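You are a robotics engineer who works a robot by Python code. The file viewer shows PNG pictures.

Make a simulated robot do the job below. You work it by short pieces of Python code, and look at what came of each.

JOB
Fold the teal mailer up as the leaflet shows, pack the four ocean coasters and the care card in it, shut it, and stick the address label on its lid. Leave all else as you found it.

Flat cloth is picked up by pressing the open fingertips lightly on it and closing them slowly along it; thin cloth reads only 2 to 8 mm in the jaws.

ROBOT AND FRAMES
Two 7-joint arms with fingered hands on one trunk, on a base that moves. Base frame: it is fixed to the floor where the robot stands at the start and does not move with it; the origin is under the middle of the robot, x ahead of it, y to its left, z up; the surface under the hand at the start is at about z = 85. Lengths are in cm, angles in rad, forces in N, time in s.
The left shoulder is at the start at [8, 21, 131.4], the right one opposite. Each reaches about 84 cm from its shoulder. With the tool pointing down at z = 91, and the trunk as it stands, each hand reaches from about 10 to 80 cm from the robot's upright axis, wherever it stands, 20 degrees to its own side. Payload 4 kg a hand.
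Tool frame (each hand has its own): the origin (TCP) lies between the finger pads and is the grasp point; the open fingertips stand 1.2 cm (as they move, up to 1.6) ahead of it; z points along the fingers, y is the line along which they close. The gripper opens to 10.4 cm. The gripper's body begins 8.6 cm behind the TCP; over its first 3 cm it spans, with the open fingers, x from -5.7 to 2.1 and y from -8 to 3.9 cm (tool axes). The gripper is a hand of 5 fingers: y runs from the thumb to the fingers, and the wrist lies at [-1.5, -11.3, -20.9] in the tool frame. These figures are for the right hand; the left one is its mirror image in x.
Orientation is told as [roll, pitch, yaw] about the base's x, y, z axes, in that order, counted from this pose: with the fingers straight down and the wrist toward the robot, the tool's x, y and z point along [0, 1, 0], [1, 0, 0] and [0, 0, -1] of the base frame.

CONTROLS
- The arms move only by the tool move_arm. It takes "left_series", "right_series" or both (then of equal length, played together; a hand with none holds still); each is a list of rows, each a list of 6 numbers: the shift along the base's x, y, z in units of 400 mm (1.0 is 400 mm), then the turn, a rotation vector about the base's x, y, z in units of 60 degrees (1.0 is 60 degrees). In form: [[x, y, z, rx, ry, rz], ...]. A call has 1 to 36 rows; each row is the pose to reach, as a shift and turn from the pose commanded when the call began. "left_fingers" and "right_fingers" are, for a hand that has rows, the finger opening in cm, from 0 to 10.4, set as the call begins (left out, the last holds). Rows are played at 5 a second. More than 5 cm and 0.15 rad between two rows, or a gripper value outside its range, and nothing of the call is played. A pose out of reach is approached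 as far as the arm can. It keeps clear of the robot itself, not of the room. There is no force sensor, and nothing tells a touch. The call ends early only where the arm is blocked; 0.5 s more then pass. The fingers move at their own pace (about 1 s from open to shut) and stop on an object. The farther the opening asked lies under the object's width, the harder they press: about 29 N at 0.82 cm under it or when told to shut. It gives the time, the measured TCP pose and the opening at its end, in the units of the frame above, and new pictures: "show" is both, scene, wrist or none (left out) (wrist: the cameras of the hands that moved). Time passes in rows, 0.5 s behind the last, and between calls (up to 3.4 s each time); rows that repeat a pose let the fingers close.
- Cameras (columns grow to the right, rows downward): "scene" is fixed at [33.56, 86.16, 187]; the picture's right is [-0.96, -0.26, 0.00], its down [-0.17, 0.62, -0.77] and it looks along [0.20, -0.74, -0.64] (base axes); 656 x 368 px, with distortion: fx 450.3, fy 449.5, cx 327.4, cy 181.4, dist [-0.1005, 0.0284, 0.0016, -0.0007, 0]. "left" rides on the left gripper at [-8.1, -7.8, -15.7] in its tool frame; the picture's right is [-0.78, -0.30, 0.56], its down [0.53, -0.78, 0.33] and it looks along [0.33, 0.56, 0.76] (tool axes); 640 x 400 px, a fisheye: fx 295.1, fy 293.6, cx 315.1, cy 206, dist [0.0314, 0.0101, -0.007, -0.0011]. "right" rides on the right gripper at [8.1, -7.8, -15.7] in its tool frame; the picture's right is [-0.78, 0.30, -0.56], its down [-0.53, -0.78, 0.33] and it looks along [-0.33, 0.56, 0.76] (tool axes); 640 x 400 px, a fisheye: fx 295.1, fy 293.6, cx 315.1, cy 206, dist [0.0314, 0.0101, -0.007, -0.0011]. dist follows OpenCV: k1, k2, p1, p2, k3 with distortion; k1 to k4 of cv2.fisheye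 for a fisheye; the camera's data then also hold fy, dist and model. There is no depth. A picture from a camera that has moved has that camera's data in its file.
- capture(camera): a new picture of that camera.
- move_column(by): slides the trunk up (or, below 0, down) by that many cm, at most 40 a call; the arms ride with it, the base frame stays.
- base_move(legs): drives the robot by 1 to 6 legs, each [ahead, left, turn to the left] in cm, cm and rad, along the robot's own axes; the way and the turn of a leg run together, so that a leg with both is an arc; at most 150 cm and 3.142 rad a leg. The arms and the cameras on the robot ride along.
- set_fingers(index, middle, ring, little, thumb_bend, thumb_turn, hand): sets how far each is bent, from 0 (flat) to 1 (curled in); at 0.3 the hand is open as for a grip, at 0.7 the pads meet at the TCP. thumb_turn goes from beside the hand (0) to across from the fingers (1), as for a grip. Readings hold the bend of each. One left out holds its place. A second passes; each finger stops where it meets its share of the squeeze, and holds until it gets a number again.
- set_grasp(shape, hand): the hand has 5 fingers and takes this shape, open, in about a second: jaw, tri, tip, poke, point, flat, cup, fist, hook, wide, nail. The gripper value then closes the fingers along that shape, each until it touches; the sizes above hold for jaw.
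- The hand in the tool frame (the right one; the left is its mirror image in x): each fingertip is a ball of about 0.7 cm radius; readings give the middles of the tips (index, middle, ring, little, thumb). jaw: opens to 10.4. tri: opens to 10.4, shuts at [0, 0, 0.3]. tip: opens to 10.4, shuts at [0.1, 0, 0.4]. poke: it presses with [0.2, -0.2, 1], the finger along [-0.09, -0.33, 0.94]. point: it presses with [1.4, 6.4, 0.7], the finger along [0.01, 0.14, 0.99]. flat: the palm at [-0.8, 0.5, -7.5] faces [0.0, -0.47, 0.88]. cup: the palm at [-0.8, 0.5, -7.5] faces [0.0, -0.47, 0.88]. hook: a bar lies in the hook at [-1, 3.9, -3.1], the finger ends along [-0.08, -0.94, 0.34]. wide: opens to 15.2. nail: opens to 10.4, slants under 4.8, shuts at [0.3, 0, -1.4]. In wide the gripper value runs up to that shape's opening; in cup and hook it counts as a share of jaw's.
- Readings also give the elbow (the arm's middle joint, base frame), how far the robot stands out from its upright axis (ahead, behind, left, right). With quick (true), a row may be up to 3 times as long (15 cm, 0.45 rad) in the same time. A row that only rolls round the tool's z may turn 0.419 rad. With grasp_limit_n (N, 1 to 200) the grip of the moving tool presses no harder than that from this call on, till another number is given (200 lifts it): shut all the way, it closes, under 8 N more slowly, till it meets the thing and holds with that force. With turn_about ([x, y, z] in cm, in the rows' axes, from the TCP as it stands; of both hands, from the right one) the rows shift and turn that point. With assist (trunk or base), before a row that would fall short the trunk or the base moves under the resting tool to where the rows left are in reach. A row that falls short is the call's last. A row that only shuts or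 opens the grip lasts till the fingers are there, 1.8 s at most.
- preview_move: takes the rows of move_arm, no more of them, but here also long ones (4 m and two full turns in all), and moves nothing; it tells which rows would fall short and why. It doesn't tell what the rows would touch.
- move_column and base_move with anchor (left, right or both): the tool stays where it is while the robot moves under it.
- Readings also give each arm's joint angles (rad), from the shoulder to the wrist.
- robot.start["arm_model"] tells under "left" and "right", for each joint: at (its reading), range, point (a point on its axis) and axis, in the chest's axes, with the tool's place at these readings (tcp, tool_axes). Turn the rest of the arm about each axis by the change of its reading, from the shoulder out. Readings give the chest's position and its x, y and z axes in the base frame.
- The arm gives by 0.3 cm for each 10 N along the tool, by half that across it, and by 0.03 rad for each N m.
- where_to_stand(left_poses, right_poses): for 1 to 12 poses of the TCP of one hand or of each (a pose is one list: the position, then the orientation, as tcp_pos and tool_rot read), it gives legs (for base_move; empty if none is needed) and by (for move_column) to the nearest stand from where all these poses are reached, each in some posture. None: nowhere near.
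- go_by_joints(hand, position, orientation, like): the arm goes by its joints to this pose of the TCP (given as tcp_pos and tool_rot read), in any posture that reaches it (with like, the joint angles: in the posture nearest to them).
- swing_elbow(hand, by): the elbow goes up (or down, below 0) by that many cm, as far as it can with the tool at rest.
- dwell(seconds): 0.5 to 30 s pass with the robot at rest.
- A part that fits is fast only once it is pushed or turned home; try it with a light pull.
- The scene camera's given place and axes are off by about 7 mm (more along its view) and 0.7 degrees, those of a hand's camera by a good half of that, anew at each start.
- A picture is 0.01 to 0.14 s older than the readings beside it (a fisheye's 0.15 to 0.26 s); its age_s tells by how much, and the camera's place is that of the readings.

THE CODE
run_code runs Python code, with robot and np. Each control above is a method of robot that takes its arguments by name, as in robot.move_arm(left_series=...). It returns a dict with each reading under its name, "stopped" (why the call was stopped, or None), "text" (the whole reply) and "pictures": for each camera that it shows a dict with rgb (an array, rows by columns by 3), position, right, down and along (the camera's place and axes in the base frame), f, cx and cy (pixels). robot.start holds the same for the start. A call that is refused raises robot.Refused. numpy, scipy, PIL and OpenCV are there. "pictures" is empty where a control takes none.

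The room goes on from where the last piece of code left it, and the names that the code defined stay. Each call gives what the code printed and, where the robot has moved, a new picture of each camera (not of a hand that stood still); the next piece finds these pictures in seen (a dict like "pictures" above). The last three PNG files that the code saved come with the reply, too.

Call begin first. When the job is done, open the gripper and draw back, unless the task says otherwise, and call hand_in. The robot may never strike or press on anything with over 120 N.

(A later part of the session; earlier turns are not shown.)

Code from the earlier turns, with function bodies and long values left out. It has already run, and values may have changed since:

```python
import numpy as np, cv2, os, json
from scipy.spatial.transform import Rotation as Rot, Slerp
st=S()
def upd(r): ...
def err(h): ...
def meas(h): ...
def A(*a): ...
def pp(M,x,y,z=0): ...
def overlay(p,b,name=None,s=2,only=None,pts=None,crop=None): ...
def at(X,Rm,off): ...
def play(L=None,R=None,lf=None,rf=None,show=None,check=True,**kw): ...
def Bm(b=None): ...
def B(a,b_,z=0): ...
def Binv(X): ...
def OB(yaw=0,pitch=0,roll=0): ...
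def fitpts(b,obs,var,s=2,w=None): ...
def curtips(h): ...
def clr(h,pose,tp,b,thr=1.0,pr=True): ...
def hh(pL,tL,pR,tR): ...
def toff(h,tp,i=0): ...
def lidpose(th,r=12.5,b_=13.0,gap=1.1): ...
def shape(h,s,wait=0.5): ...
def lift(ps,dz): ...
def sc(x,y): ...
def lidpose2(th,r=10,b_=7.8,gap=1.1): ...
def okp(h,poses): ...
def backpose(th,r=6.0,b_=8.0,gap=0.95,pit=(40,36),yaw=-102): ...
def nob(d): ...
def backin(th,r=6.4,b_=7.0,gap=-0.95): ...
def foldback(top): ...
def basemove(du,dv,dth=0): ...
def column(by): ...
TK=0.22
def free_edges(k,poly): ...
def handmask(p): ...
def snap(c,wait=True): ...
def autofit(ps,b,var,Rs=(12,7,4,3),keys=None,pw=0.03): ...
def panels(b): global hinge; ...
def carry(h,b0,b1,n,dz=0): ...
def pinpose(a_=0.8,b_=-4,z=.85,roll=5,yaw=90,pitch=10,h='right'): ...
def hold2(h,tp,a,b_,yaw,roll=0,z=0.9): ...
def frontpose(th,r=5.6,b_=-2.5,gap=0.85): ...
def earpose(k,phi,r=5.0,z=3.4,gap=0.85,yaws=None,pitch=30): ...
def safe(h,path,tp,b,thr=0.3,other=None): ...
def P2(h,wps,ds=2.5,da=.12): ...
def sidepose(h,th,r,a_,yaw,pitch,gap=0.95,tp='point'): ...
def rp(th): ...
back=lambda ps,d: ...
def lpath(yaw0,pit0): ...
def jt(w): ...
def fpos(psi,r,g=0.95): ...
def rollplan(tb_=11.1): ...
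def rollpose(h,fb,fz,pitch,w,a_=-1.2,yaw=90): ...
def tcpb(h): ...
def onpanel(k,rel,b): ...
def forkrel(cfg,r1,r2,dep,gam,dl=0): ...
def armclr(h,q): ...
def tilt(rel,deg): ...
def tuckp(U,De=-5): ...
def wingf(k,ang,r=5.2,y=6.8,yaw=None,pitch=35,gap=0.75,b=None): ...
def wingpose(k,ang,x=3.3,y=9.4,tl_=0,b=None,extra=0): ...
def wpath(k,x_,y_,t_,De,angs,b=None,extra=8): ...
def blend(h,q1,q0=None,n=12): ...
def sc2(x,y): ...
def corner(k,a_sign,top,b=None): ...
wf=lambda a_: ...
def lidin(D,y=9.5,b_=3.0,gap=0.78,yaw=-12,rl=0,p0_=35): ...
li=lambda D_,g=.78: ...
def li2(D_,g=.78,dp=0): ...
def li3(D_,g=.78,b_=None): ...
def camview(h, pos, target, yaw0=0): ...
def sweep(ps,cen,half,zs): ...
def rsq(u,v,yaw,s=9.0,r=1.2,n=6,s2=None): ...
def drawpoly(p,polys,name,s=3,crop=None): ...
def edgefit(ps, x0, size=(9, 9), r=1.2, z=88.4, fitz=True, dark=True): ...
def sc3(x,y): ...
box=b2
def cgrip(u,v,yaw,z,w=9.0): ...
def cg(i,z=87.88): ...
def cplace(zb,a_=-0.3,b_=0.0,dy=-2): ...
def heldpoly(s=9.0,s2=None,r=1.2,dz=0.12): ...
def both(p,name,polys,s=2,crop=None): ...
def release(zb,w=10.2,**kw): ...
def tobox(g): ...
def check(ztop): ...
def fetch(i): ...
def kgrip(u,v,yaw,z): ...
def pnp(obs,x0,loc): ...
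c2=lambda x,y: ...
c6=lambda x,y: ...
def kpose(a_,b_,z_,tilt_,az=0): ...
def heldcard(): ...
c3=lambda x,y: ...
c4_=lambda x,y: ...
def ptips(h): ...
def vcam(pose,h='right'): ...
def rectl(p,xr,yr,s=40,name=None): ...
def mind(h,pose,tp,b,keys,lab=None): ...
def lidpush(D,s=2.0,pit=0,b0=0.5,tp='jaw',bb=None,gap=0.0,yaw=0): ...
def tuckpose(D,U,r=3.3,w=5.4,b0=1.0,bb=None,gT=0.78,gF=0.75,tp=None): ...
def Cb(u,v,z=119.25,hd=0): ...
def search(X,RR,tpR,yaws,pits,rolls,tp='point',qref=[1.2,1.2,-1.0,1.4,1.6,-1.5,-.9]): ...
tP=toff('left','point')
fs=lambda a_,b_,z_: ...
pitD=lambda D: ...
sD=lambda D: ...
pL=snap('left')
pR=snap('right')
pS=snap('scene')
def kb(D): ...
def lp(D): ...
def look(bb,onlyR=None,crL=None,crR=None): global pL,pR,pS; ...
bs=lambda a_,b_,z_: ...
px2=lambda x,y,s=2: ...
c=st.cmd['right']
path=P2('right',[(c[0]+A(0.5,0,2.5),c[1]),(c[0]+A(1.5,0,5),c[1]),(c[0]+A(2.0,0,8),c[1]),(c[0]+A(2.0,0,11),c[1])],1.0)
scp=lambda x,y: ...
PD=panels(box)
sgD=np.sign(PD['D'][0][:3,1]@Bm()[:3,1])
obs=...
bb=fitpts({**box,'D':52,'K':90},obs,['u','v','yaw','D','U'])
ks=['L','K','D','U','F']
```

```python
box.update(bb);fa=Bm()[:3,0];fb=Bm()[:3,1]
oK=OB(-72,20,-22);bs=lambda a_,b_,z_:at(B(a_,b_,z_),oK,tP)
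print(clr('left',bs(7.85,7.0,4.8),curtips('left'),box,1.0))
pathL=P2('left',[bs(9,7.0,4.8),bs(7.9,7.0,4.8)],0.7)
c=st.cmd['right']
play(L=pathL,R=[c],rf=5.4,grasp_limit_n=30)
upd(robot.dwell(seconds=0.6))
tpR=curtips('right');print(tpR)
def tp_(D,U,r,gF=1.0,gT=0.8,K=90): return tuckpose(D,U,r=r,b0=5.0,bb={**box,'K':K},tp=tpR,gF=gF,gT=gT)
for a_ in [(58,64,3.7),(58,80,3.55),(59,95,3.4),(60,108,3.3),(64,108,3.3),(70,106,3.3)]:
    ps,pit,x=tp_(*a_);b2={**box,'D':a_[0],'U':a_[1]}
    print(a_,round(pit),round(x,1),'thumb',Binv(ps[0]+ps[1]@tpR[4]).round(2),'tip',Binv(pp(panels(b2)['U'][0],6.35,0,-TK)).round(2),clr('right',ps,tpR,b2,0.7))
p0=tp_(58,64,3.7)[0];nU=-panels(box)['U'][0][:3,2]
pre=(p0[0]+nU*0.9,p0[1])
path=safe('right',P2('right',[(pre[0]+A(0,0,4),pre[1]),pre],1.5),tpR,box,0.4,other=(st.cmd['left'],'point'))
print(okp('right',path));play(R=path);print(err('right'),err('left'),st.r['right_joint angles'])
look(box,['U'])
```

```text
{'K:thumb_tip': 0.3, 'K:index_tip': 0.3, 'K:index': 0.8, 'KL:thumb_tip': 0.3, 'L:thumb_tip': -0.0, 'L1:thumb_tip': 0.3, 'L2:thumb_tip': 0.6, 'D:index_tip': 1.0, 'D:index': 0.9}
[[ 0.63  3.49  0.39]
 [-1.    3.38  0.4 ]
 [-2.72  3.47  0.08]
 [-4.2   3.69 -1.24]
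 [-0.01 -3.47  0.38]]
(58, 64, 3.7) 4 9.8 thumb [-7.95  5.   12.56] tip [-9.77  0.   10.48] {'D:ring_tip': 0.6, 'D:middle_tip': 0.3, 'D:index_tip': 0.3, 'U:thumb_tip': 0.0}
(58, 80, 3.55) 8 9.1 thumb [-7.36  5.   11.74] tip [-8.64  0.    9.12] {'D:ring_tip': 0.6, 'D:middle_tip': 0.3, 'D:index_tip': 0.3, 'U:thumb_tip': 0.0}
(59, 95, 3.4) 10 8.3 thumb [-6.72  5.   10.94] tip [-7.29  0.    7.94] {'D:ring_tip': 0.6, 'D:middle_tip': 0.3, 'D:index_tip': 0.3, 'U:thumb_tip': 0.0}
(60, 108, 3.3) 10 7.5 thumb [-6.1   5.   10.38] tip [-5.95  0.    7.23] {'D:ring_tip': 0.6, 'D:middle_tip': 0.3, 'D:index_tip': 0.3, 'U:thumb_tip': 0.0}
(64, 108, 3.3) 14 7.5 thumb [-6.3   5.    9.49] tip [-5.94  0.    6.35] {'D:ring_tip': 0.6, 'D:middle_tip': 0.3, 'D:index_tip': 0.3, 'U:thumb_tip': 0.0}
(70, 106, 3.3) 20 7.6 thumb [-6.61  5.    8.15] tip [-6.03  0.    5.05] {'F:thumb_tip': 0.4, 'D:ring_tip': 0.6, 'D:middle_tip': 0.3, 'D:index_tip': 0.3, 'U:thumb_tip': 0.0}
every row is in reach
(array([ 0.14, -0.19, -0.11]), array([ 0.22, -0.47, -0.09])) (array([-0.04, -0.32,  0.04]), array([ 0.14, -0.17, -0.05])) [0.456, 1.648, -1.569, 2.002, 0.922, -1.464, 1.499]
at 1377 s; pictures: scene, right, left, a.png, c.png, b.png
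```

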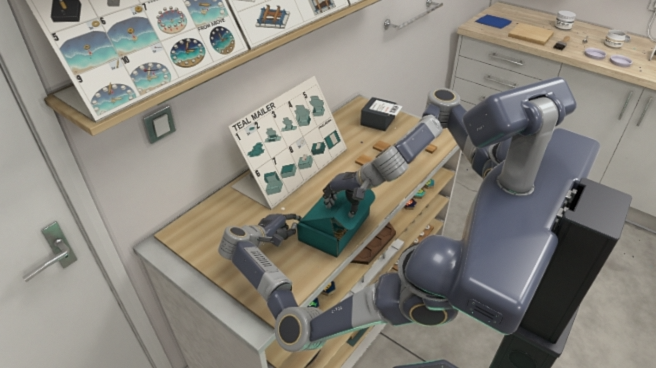

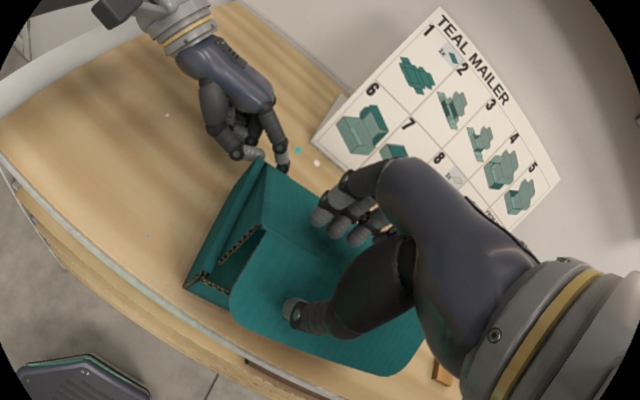

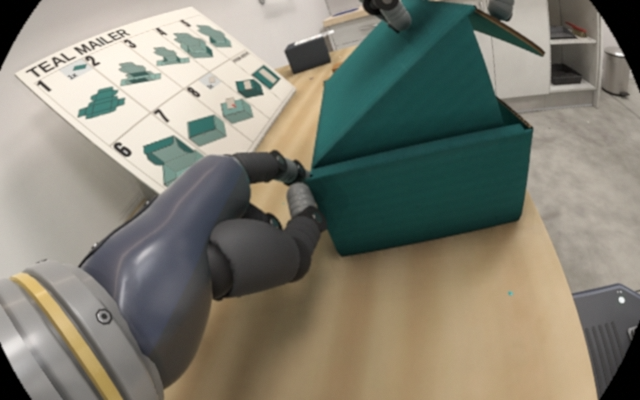

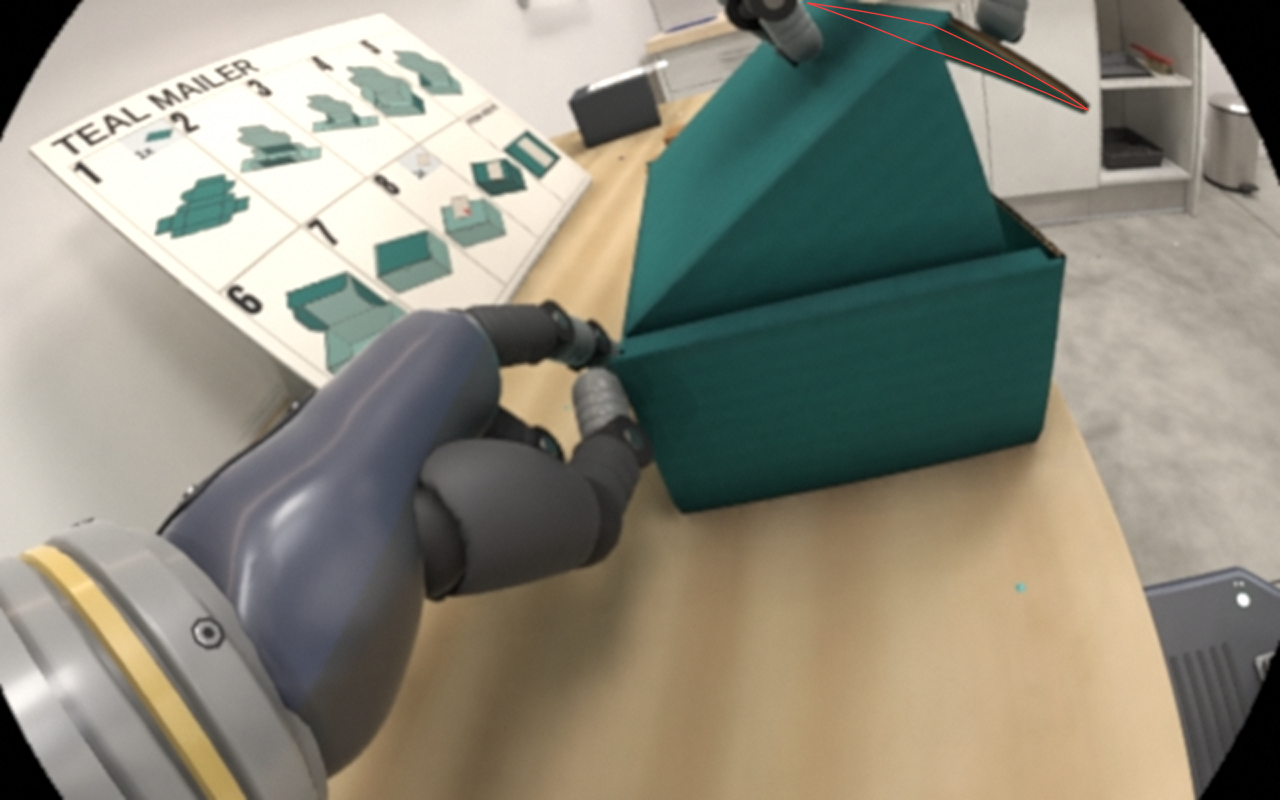

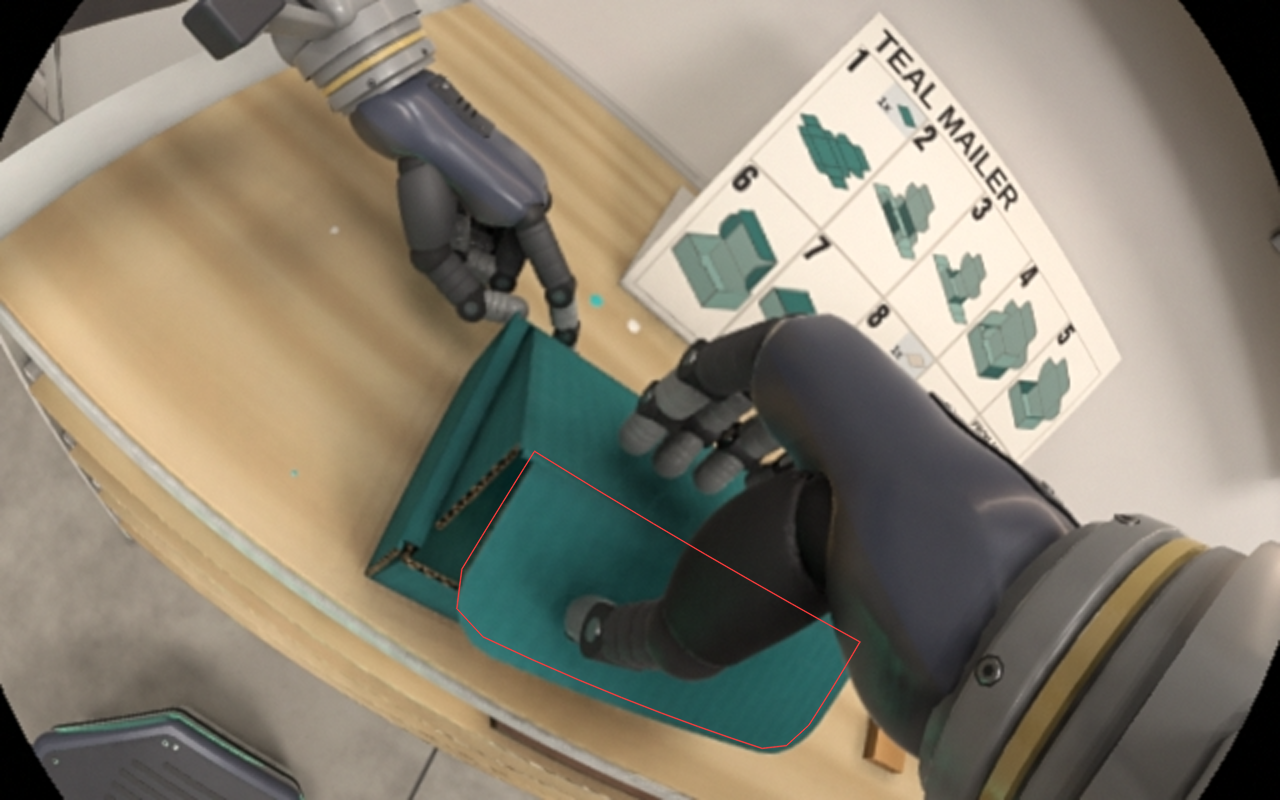

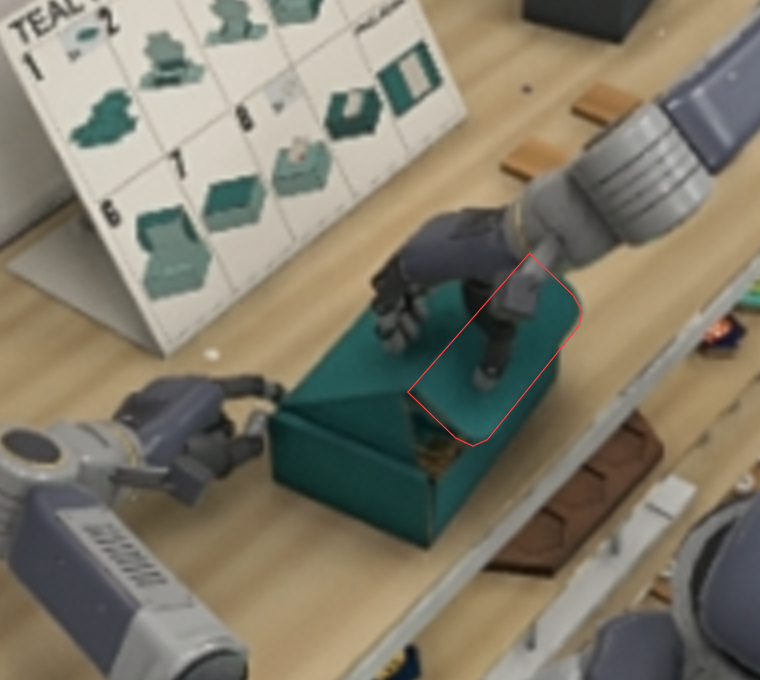

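```python
obs=[(pL,'L',corner('L',1,False),(683,513)),(pL,'L',corner('L',-1,False),(1039,438)),(pL,'L',corner('L',-1,True),(1065,257)),(pL,'L',corner('L',1,True),(613,356)),(pL,'R',corner('R',1,True),(648,162)),
(pR,'L',corner('L',1,True),(510,317)),(pR,'L',corner('L',-1,False),(366,574)),
(pR,'U',(0,8.8*sgD,-TK),(528,455)),(pL,'U',(0,8.8*sgD,-TK),(950,13)),(pL,'U',(6.3,7.3*sgD,-TK/2),(1088,109)),
(pS,'L',corner('L',1,True),scp(271,414)),(pS,'L',corner('L',-1,False),scp(427,548)),(pS,'U',(0,8.8*sgD,-TK),scp(409,392))]
bb=fitpts(box,obs,['u','v','yaw','D','U'])
box.update(bb)
oK=OB(-72,16,-34)
for b_ in (7.0,7.5): print(clr('left',bs(7.75,b_,5.0),curtips('left'),box,1.2),clr('left',bs(7.75,b_,5.0),curtips('left'),box,3.5).keys())
pathL=P2('left',[bs(8.4,7.3,5.0),bs(7.8,7.3,5.0)],0.7,.05)
print(okp('left',pathL))
```

```text
{'u': 56.21, 'v': 12.7, 'yaw': 6.76, 'D': 57.64, 'U': 66.2} [0.9 2.  1.3 1.7 0.3 5.3 0.8 1.2 1.3 0.  1.2 2.1 0.7]
{'K:thumb_tip': 0.6, 'K:index_tip': 0.2, 'K:index': 1.0, 'KL:thumb_tip': 0.6, 'L:thumb_tip': 0.3, 'L1:thumb_tip': 0.6, 'L2:thumb_tip': 0.9, 'D:index_tip': 1.1, 'D:index': 1.1} dict_keys(['K:thumb_tip', 'K:index_tip', 'K:thumb', 'K:index', 'KL:thumb_tip', 'KL:index_tip', 'KL:thumb', 'KL:index', 'L:index', 'L:thumb_tip', 'L:index_tip', 'L:middle', 'L:thumb', 'L1:thumb_tip', 'L1:index_tip', 'L1:thumb', 'L1:index', 'L2:thumb_tip', 'L2:index_tip', 'L2:thumb', 'L2:index', 'D:thumb_tip', 'D:index_tip', 'D:thumb', 'D:index', 'WL:thumb_tip', 'WL:index_tip', 'WL:thumb', 'WL:index'])
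{'K:thumb_tip': 1.0, 'K:index_tip': 0.2, 'K:index': 1.0, 'KL:thumb_tip': 1.0, 'L:thumb_tip': 0.6, 'L1:thumb_tip': 0.9, 'D:index_tip': 1.1, 'D:index': 1.1} dict_keys(['K:thumb_tip', 'K:index_tip', 'K:thumb', 'K:index', 'KL:thumb_tip', 'KL:index_tip', 'KL:thumb', 'KL:index', 'L:thumb_tip', 'L:index_tip', 'L:thumb', 'L:index', 'L1:thumb_tip', 'L1:index_tip', 'L1:thumb', 'L1:index', 'L2:thumb_tip', 'L2:index_tip', 'L2:thumb', 'L2:index', 'D:thumb_tip', 'D:index_tip', 'D:thumb', 'D:index', 'WL:thumb_tip', 'WL:index_tip', 'WL:thumb', 'WL:index'])
every row is in reach
at 1377 s; pictures: scene
```

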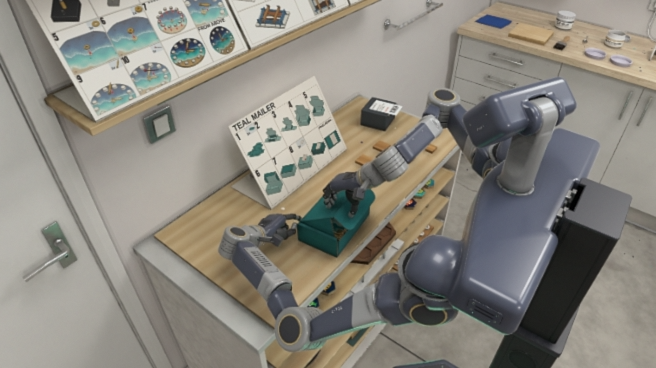

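```python
fa=Bm()[:3,0];fb=Bm()[:3,1]
play(L=P2('left',[bs(8.4,7.8,5.0),bs(7.8,7.8,5.0)],0.7,.05))
def tp_(D,U,r,gF=1.15,gT=0.8,K=90): return tuckpose(D,U,r=r,b0=5.8,bb={**box,'K':K},tp=tpR,gF=gF,gT=gT)
rU=lambda U:float(np.interp(U,[64,108],[3.7,3.3]))
p0=tp_(57.6,65,3.7)[0];nU=-panels(box)['U'][0][:3,2]
path=P2('right',[(p0[0]+nU*0.8,p0[1]),p0],0.6)+[tp_(57.6,U,rU(U))[0] for U in np.arange(68,92.1,3)]
play(R=path);print(err('right'),err('left'))
bb={**box,'U':92}
look(bb,['U','L'])
```

```text
(array([ 0.08, -0.21, -0.12]), array([0.38, 0.11, 0.2 ])) (array([ 0.06, -0.35, -0.09]), array([-0.31,  0.02, -0.28]))
at 1384 s; pictures: scene, right, left, a.png, c.png, b.png
```

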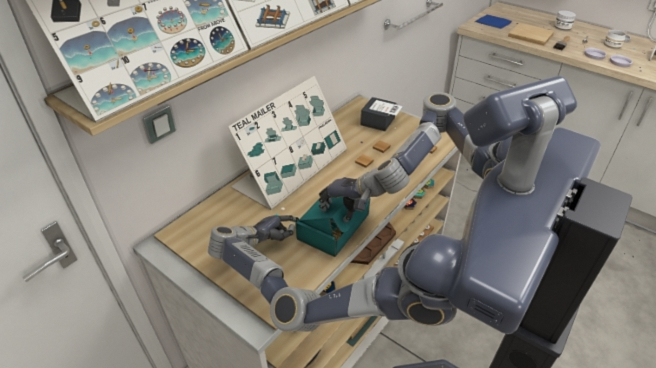

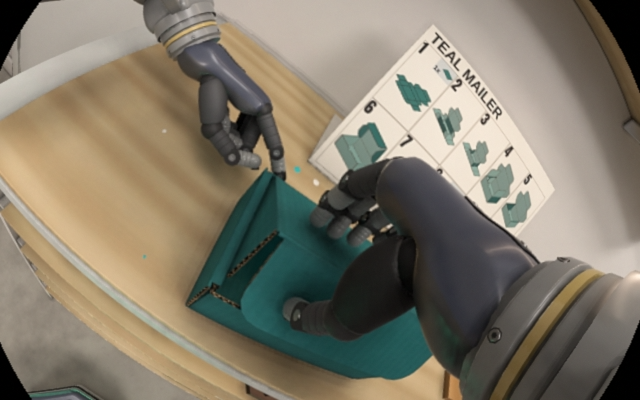

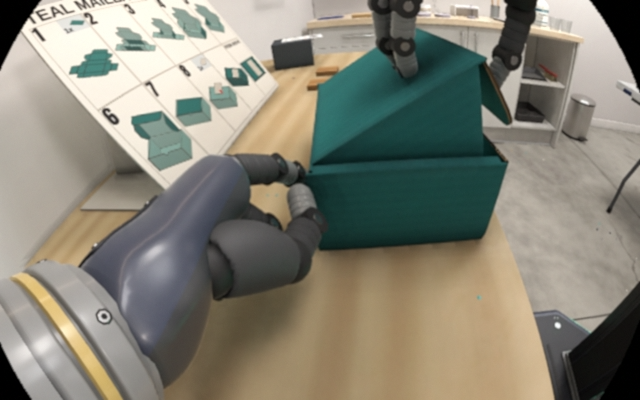

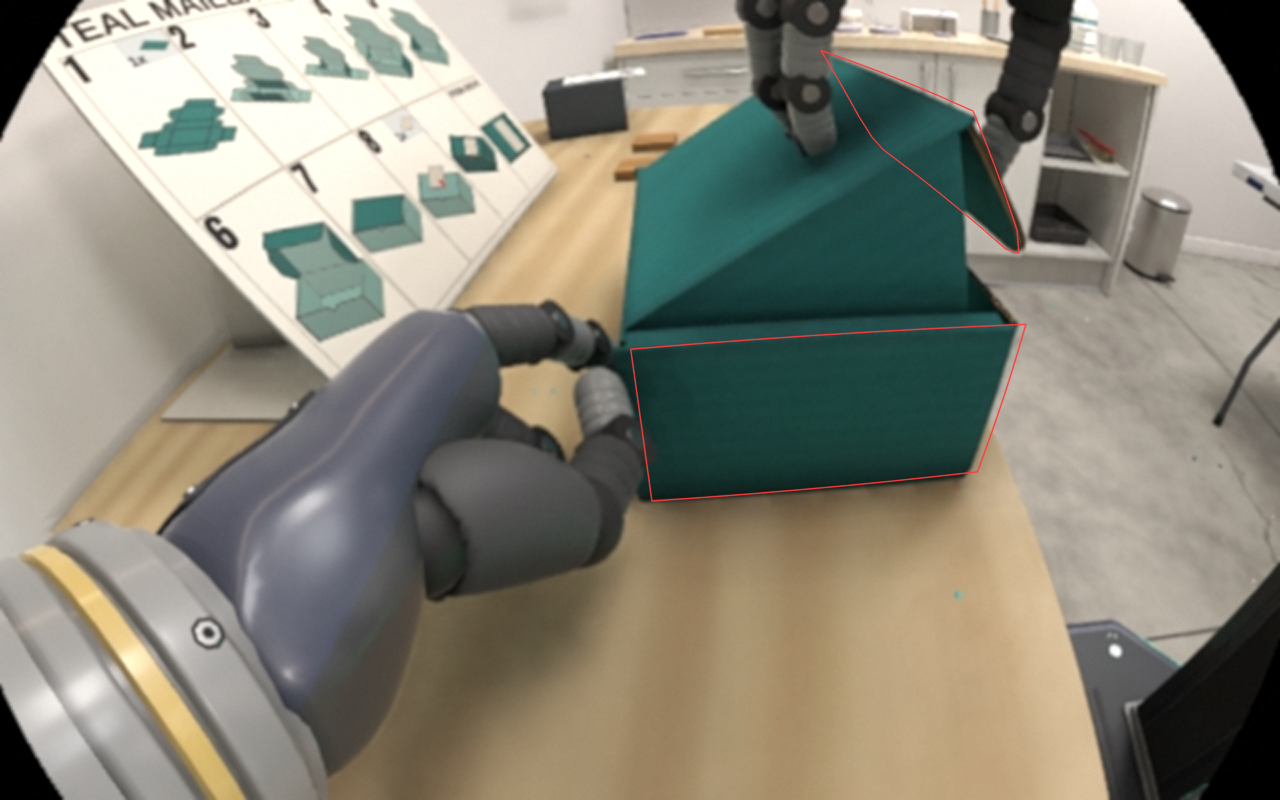

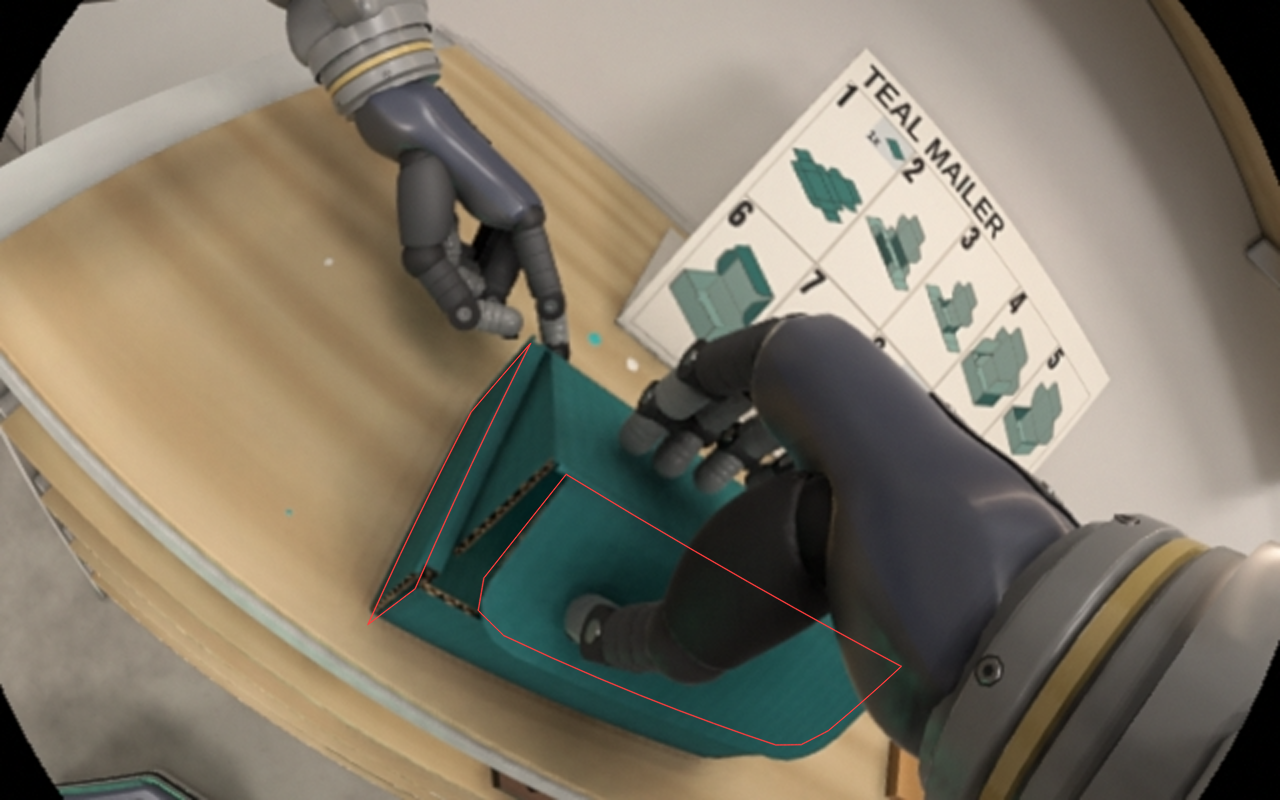

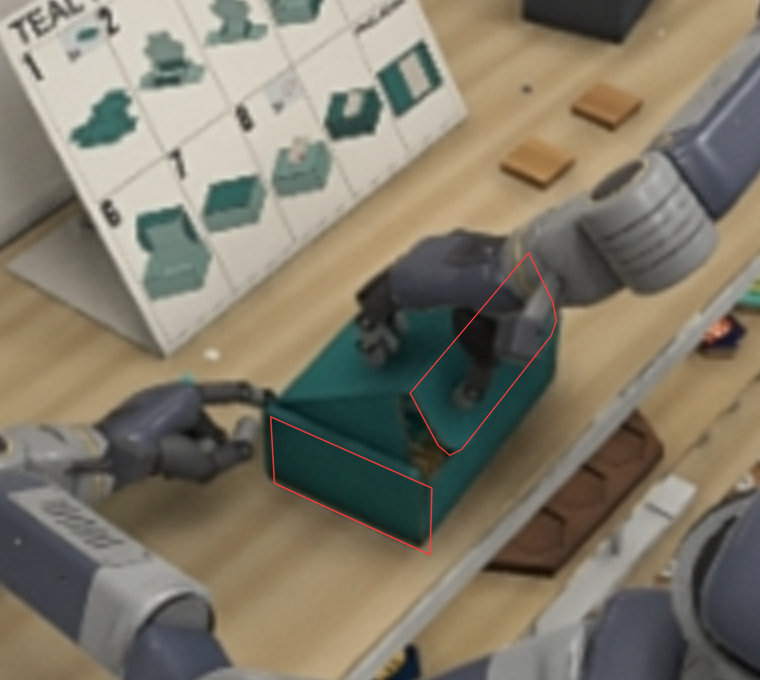

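```python
obs=[(pL,'L',corner('L',1,False),(640,499)),(pL,'L',corner('L',-1,False),(966,475)),(pL,'L',corner('L',-1,True),(1017,321)),(pL,'L',corner('L',1,True),(612,349)),(pL,'R',corner('R',1,True),(638,170)),
(pR,'L',corner('L',1,True),(533,337)),(pR,'L',corner('L',-1,False),(370,612)),
(pR,'U',(0,8.8*sgD,-TK),(566,473)),(pL,'U',(0,8.8*sgD,-TK),(973,116)),(pL,'U',(0,-8.8*sgD,-TK),(838,57)),(pL,'U',(6.3,7.3*sgD,-TK/2),(1022,248))]
bb=fitpts({**box,'U':90},obs,['u','v','yaw','D','U'])
box.update(bb);fa=Bm()[:3,0];fb=Bm()[:3,1]
pm=meas('right');MU=panels(box)['U'][0];print('thumb in U',(np.linalg.inv(MU)@np.r_[pm[0]+pm[1]@curtips('right')[4],1]).round(2))
print('left tip',Binv(meas('left')[0]+meas('left')[1]@toff('left',curtips('left'))).round(2))
cm=st.cmd['right'];tc=(np.linalg.inv(MU)@np.r_[cm[0]+cm[1]@tpR[4],1]);print(tc)
```

```text
{'u': 56.49, 'v': 12.57, 'yaw': 5.38, 'D': 59.27, 'U': 83.14} [0.7 1.3 3.4 1.3 1.3 1.1 1.2 1.4 2.1 6.3 0.3]
thumb in U [ 3.43  5.57 -0.83  1.  ]
left tip [7.41 7.84 4.97]
[ 3.39  5.79 -0.94  1.  ]
at 1384 s; pictures: none, as the robot has not moved
```

```python
def tp_(D,U,r,gF=1.1,gT=0.68,K=90): return tuckpose(D,U,r=r,b0=5.8,bb={**box,'K':K},tp=tpR,gF=gF,gT=gT)
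rU=lambda U:float(np.interp(U,[84,108],[3.4,3.2]))
print(tp_(59.3,84,3.4)[0][0]-cm[0],np.degrees(Rot.from_matrix(tp_(59.3,84,3.4)[0][1]@cm[1].T).magnitude()))
path=P2('right',[tp_(59.2,86,rU(86))[0]],0.4,.03)+[tp_(59,U,rU(U))[0] for U in np.arange(88,106.1,2.25)]
play(R=path);print(err('right'),err('left'))
bb={**box,'U':106}
look(bb,['U','L','F'])
overlay(pL,bb,'a.png',5,only=[],crop=(380,0,560,200));
```

```text
[ 0.08 -0.06 -0.12] 1.5412463393625742
(array([-0.05, -0.2 , -0.01]), array([ 0.23, -0.07, -0.06])) (array([ 0.04, -0.36, -0.11]), array([-0.28,  0.09, -0.12]))
at 1388 s; pictures: scene, right, c.png, b.png, a.png
```

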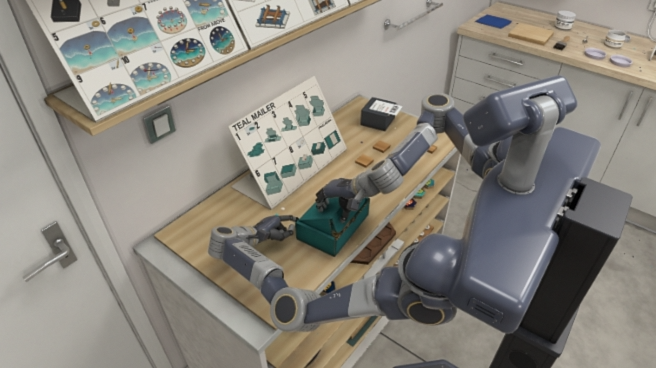

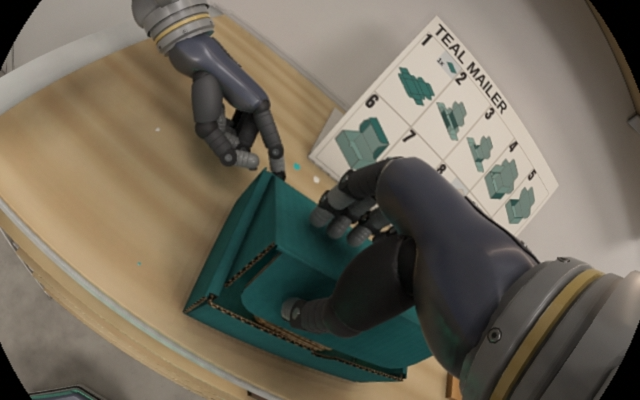

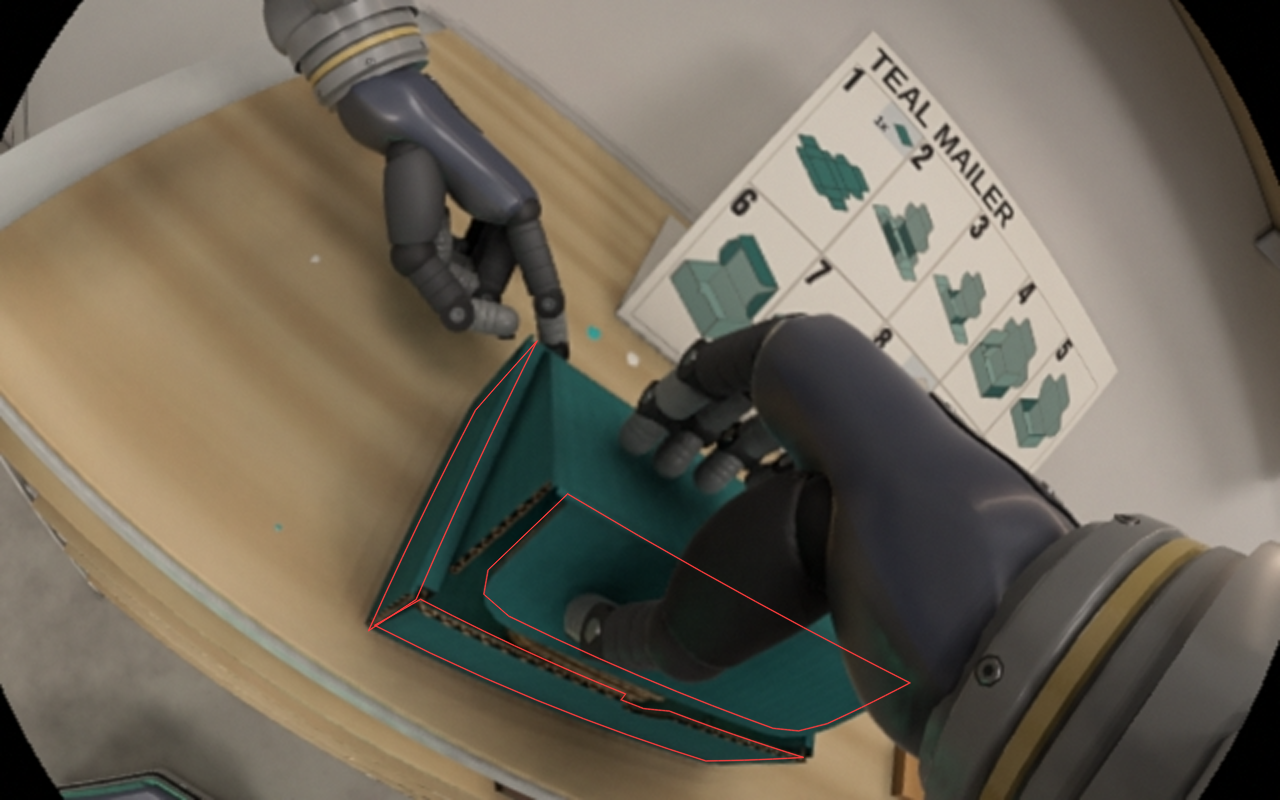

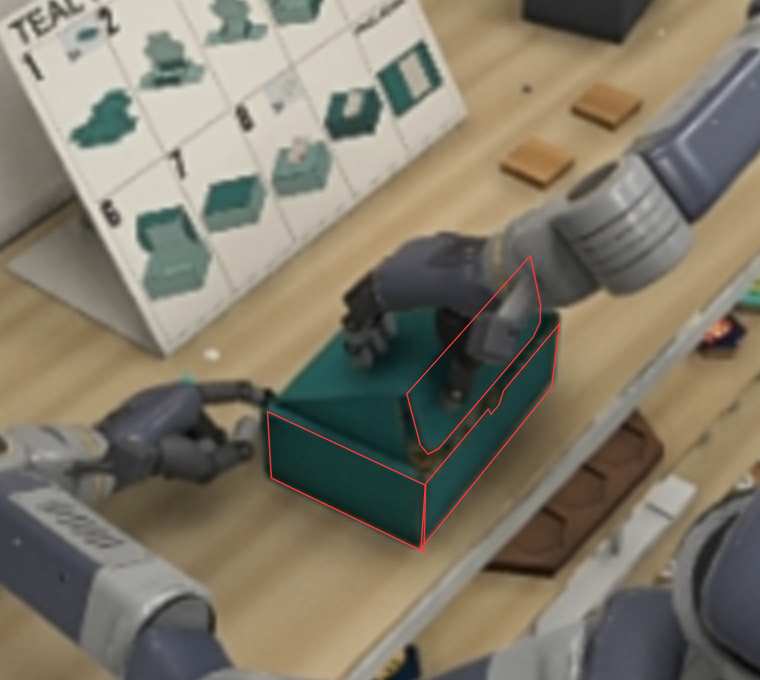

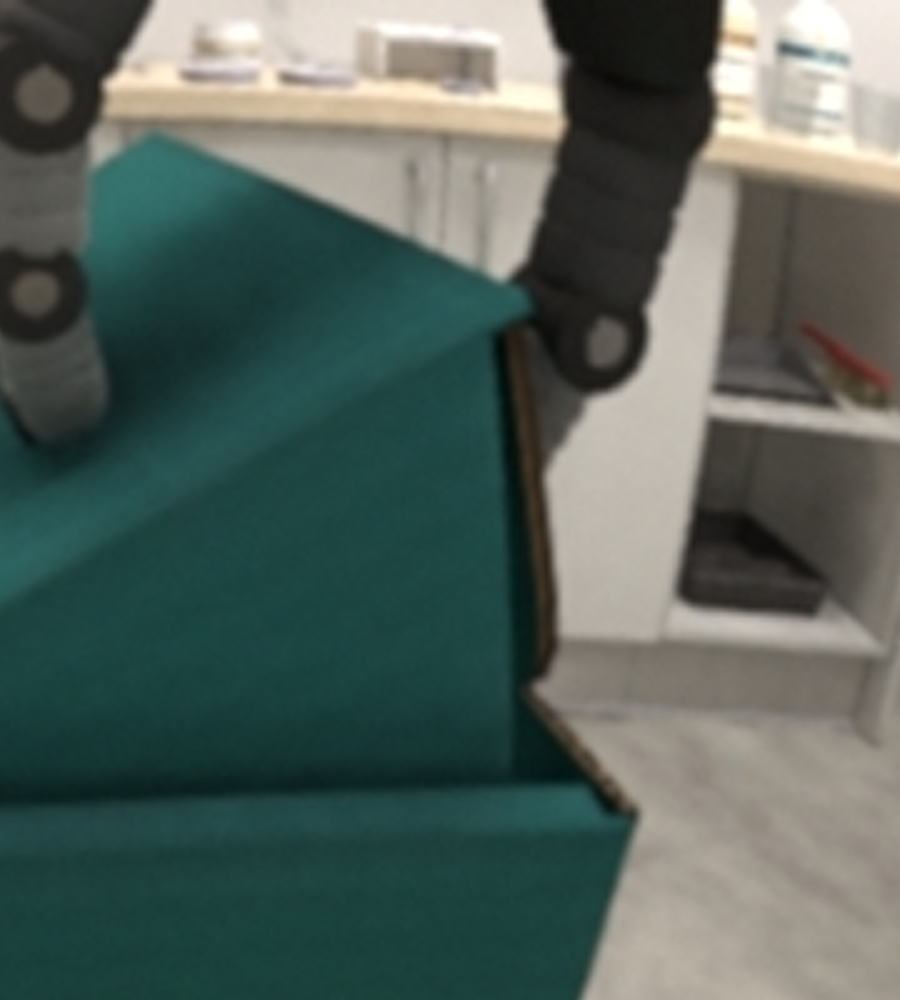

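```python
path=[tp_(D,np.interp(D,[59,64,69.5],[106,106,103]),3.2,gF=np.interp(D,[59,66],[1.1,0.8]))[0] for D in np.arange(60,69.6,1.05)]
print(Binv(path[-1][0]+path[-1][1]@tpR[4]))
print(okp('right',path))
play(R=path);print(err('right'),err('left'),st.r['right_joint angles'])
bb={**box,'U':103,'D':69.5}
look(bb,[])
overlay(pL,bb,'a.png',5,only=[],crop=(380,0,560,200));
```

```text
[-6.63  5.8   8.42]
every row is in reach
(array([ 0.01, -0.13,  0.03]), array([0.37, 0.16, 0.24])) (array([ 0.04, -0.37, -0.13]), array([-0.36, -0.01,  0.12])) [0.401, 1.539, -1.815, 2.042, 0.485, -1.442, 1.737]
at 1393 s; pictures: scene, right, left, c.png, b.png, a.png
```

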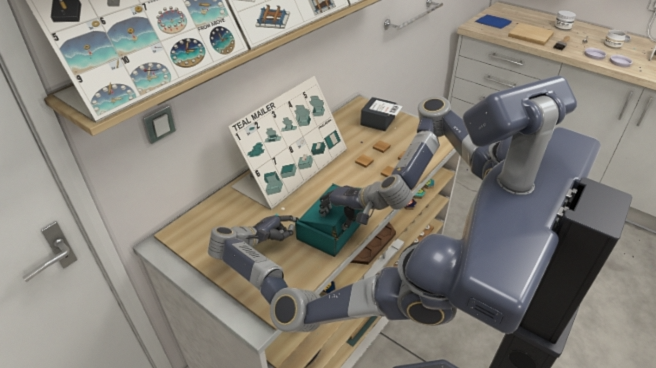

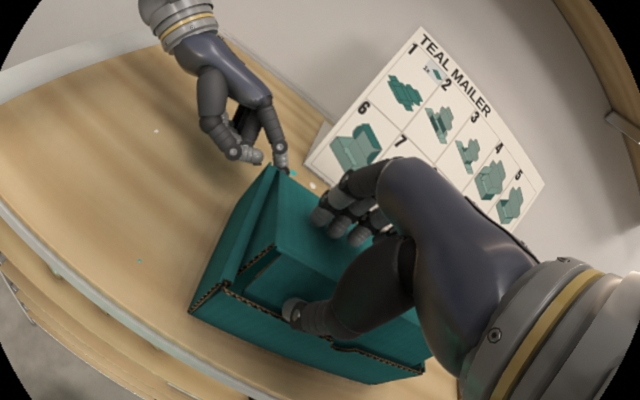

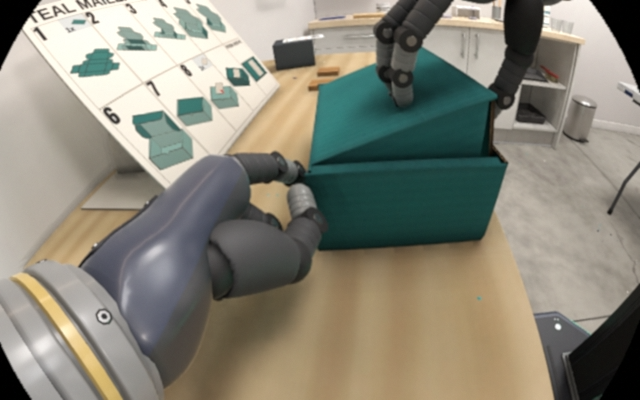

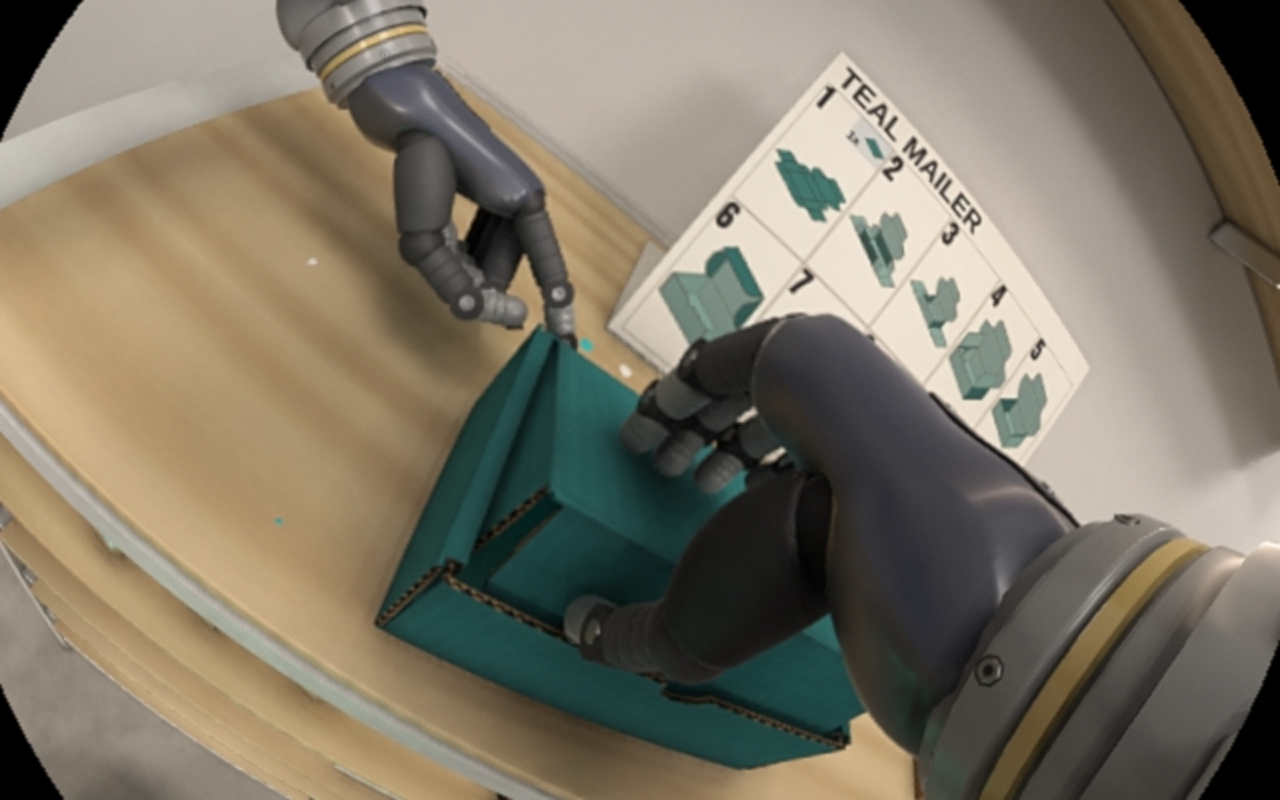

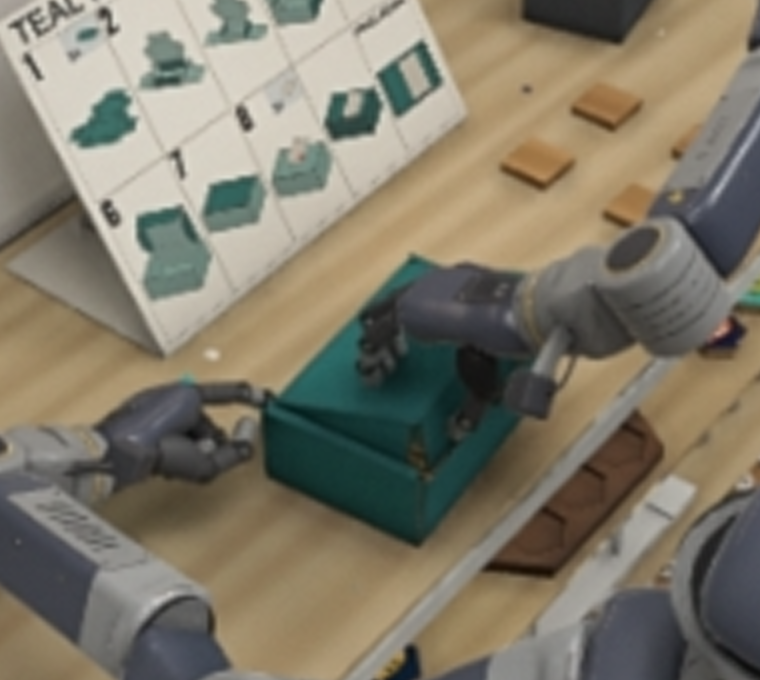

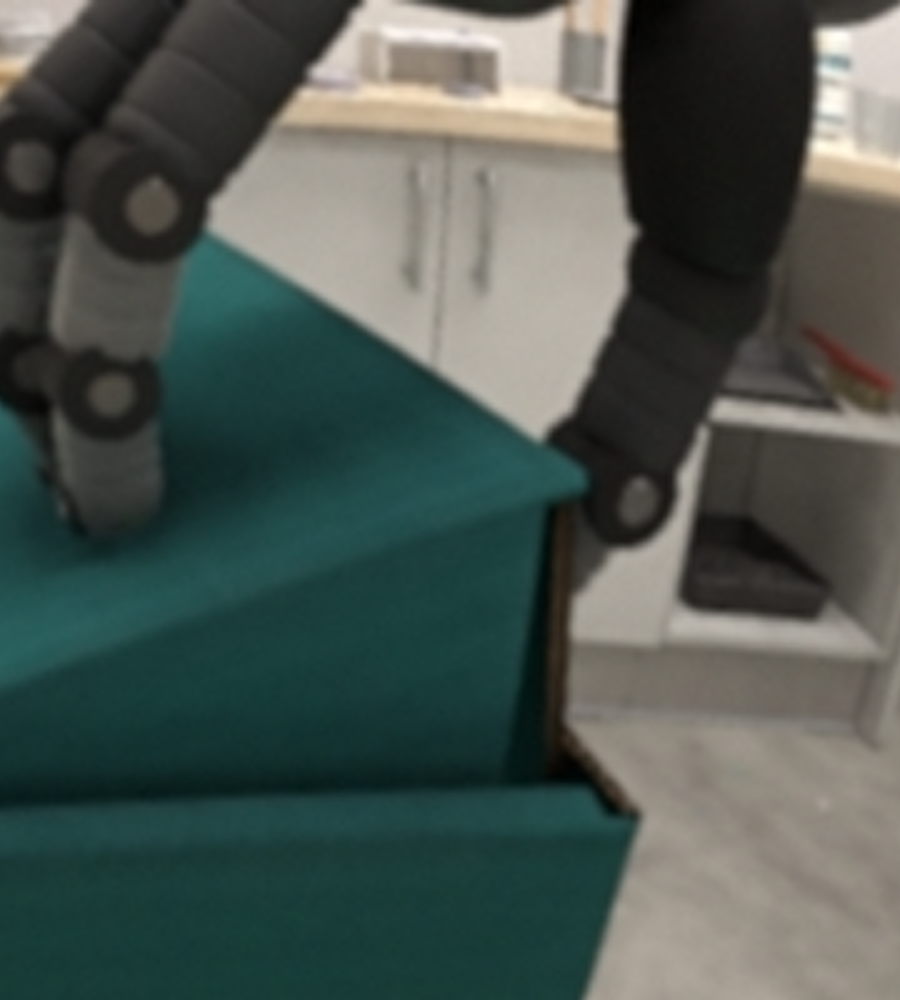

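```python
upd(robot.set_fingers(thumb_bend=0.22,hand='right'));upd(robot.dwell(seconds=0.6))
tpR2=curtips('right');print(tpR2)
cm=st.cmd['right'];MD=panels({**box,'D':69.5})['D'][0];rel=np.linalg.inv(MD)@np.r_[cm[0]+cm[1]@tpR2[1],1];print(rel)
def press(D,x=None,y=None,o=None,g=None):
    M=panels({**box,'D':D})['D'][0];return at(pp(M,rel[0] if x is None else x,rel[1] if y is None else y,rel[2] if g is None else -g),cm[1] if o is None else o,tpR2[1])
path=[press(D) for D in np.arange(71,84.1,1.3)]
print(clr('right',path[-1],tpR2,{**box,'D':84,'U':90},1.0));print(okp('right',path))
play(R=path);print(err('right'),err('left'),st.r['right_joint angles'])
bb={**box,'U':90,'D':84}
look(bb,[])
overlay(pL,bb,'a.png',4,only=[],crop=(290,40,560,260));
```

```text
[[ 0.71  3.49  0.36]
 [-1.06  3.39  0.46]
 [-2.72  3.47  0.08]
 [-4.2   3.69 -1.24]
 [-0.57 -6.31  0.  ]]
[ 7.42  4.75 -0.98  1.  ]
{'D:ring_tip': 0.4, 'D:middle_tip': 0.0, 'D:index_tip': 0.2}
every row is in reach
(array([ 0.18, -0.23,  0.  ]), array([ 0.28, -0.08,  0.27])) (array([ 0.07, -0.33, -0.08]), array([-0.28, -0.03, -0.21])) [0.4, 1.494, -1.866, 2.042, 0.419, -1.443, 1.765]
at 1399 s; pictures: scene, right, c.png, b.png, a.png
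```

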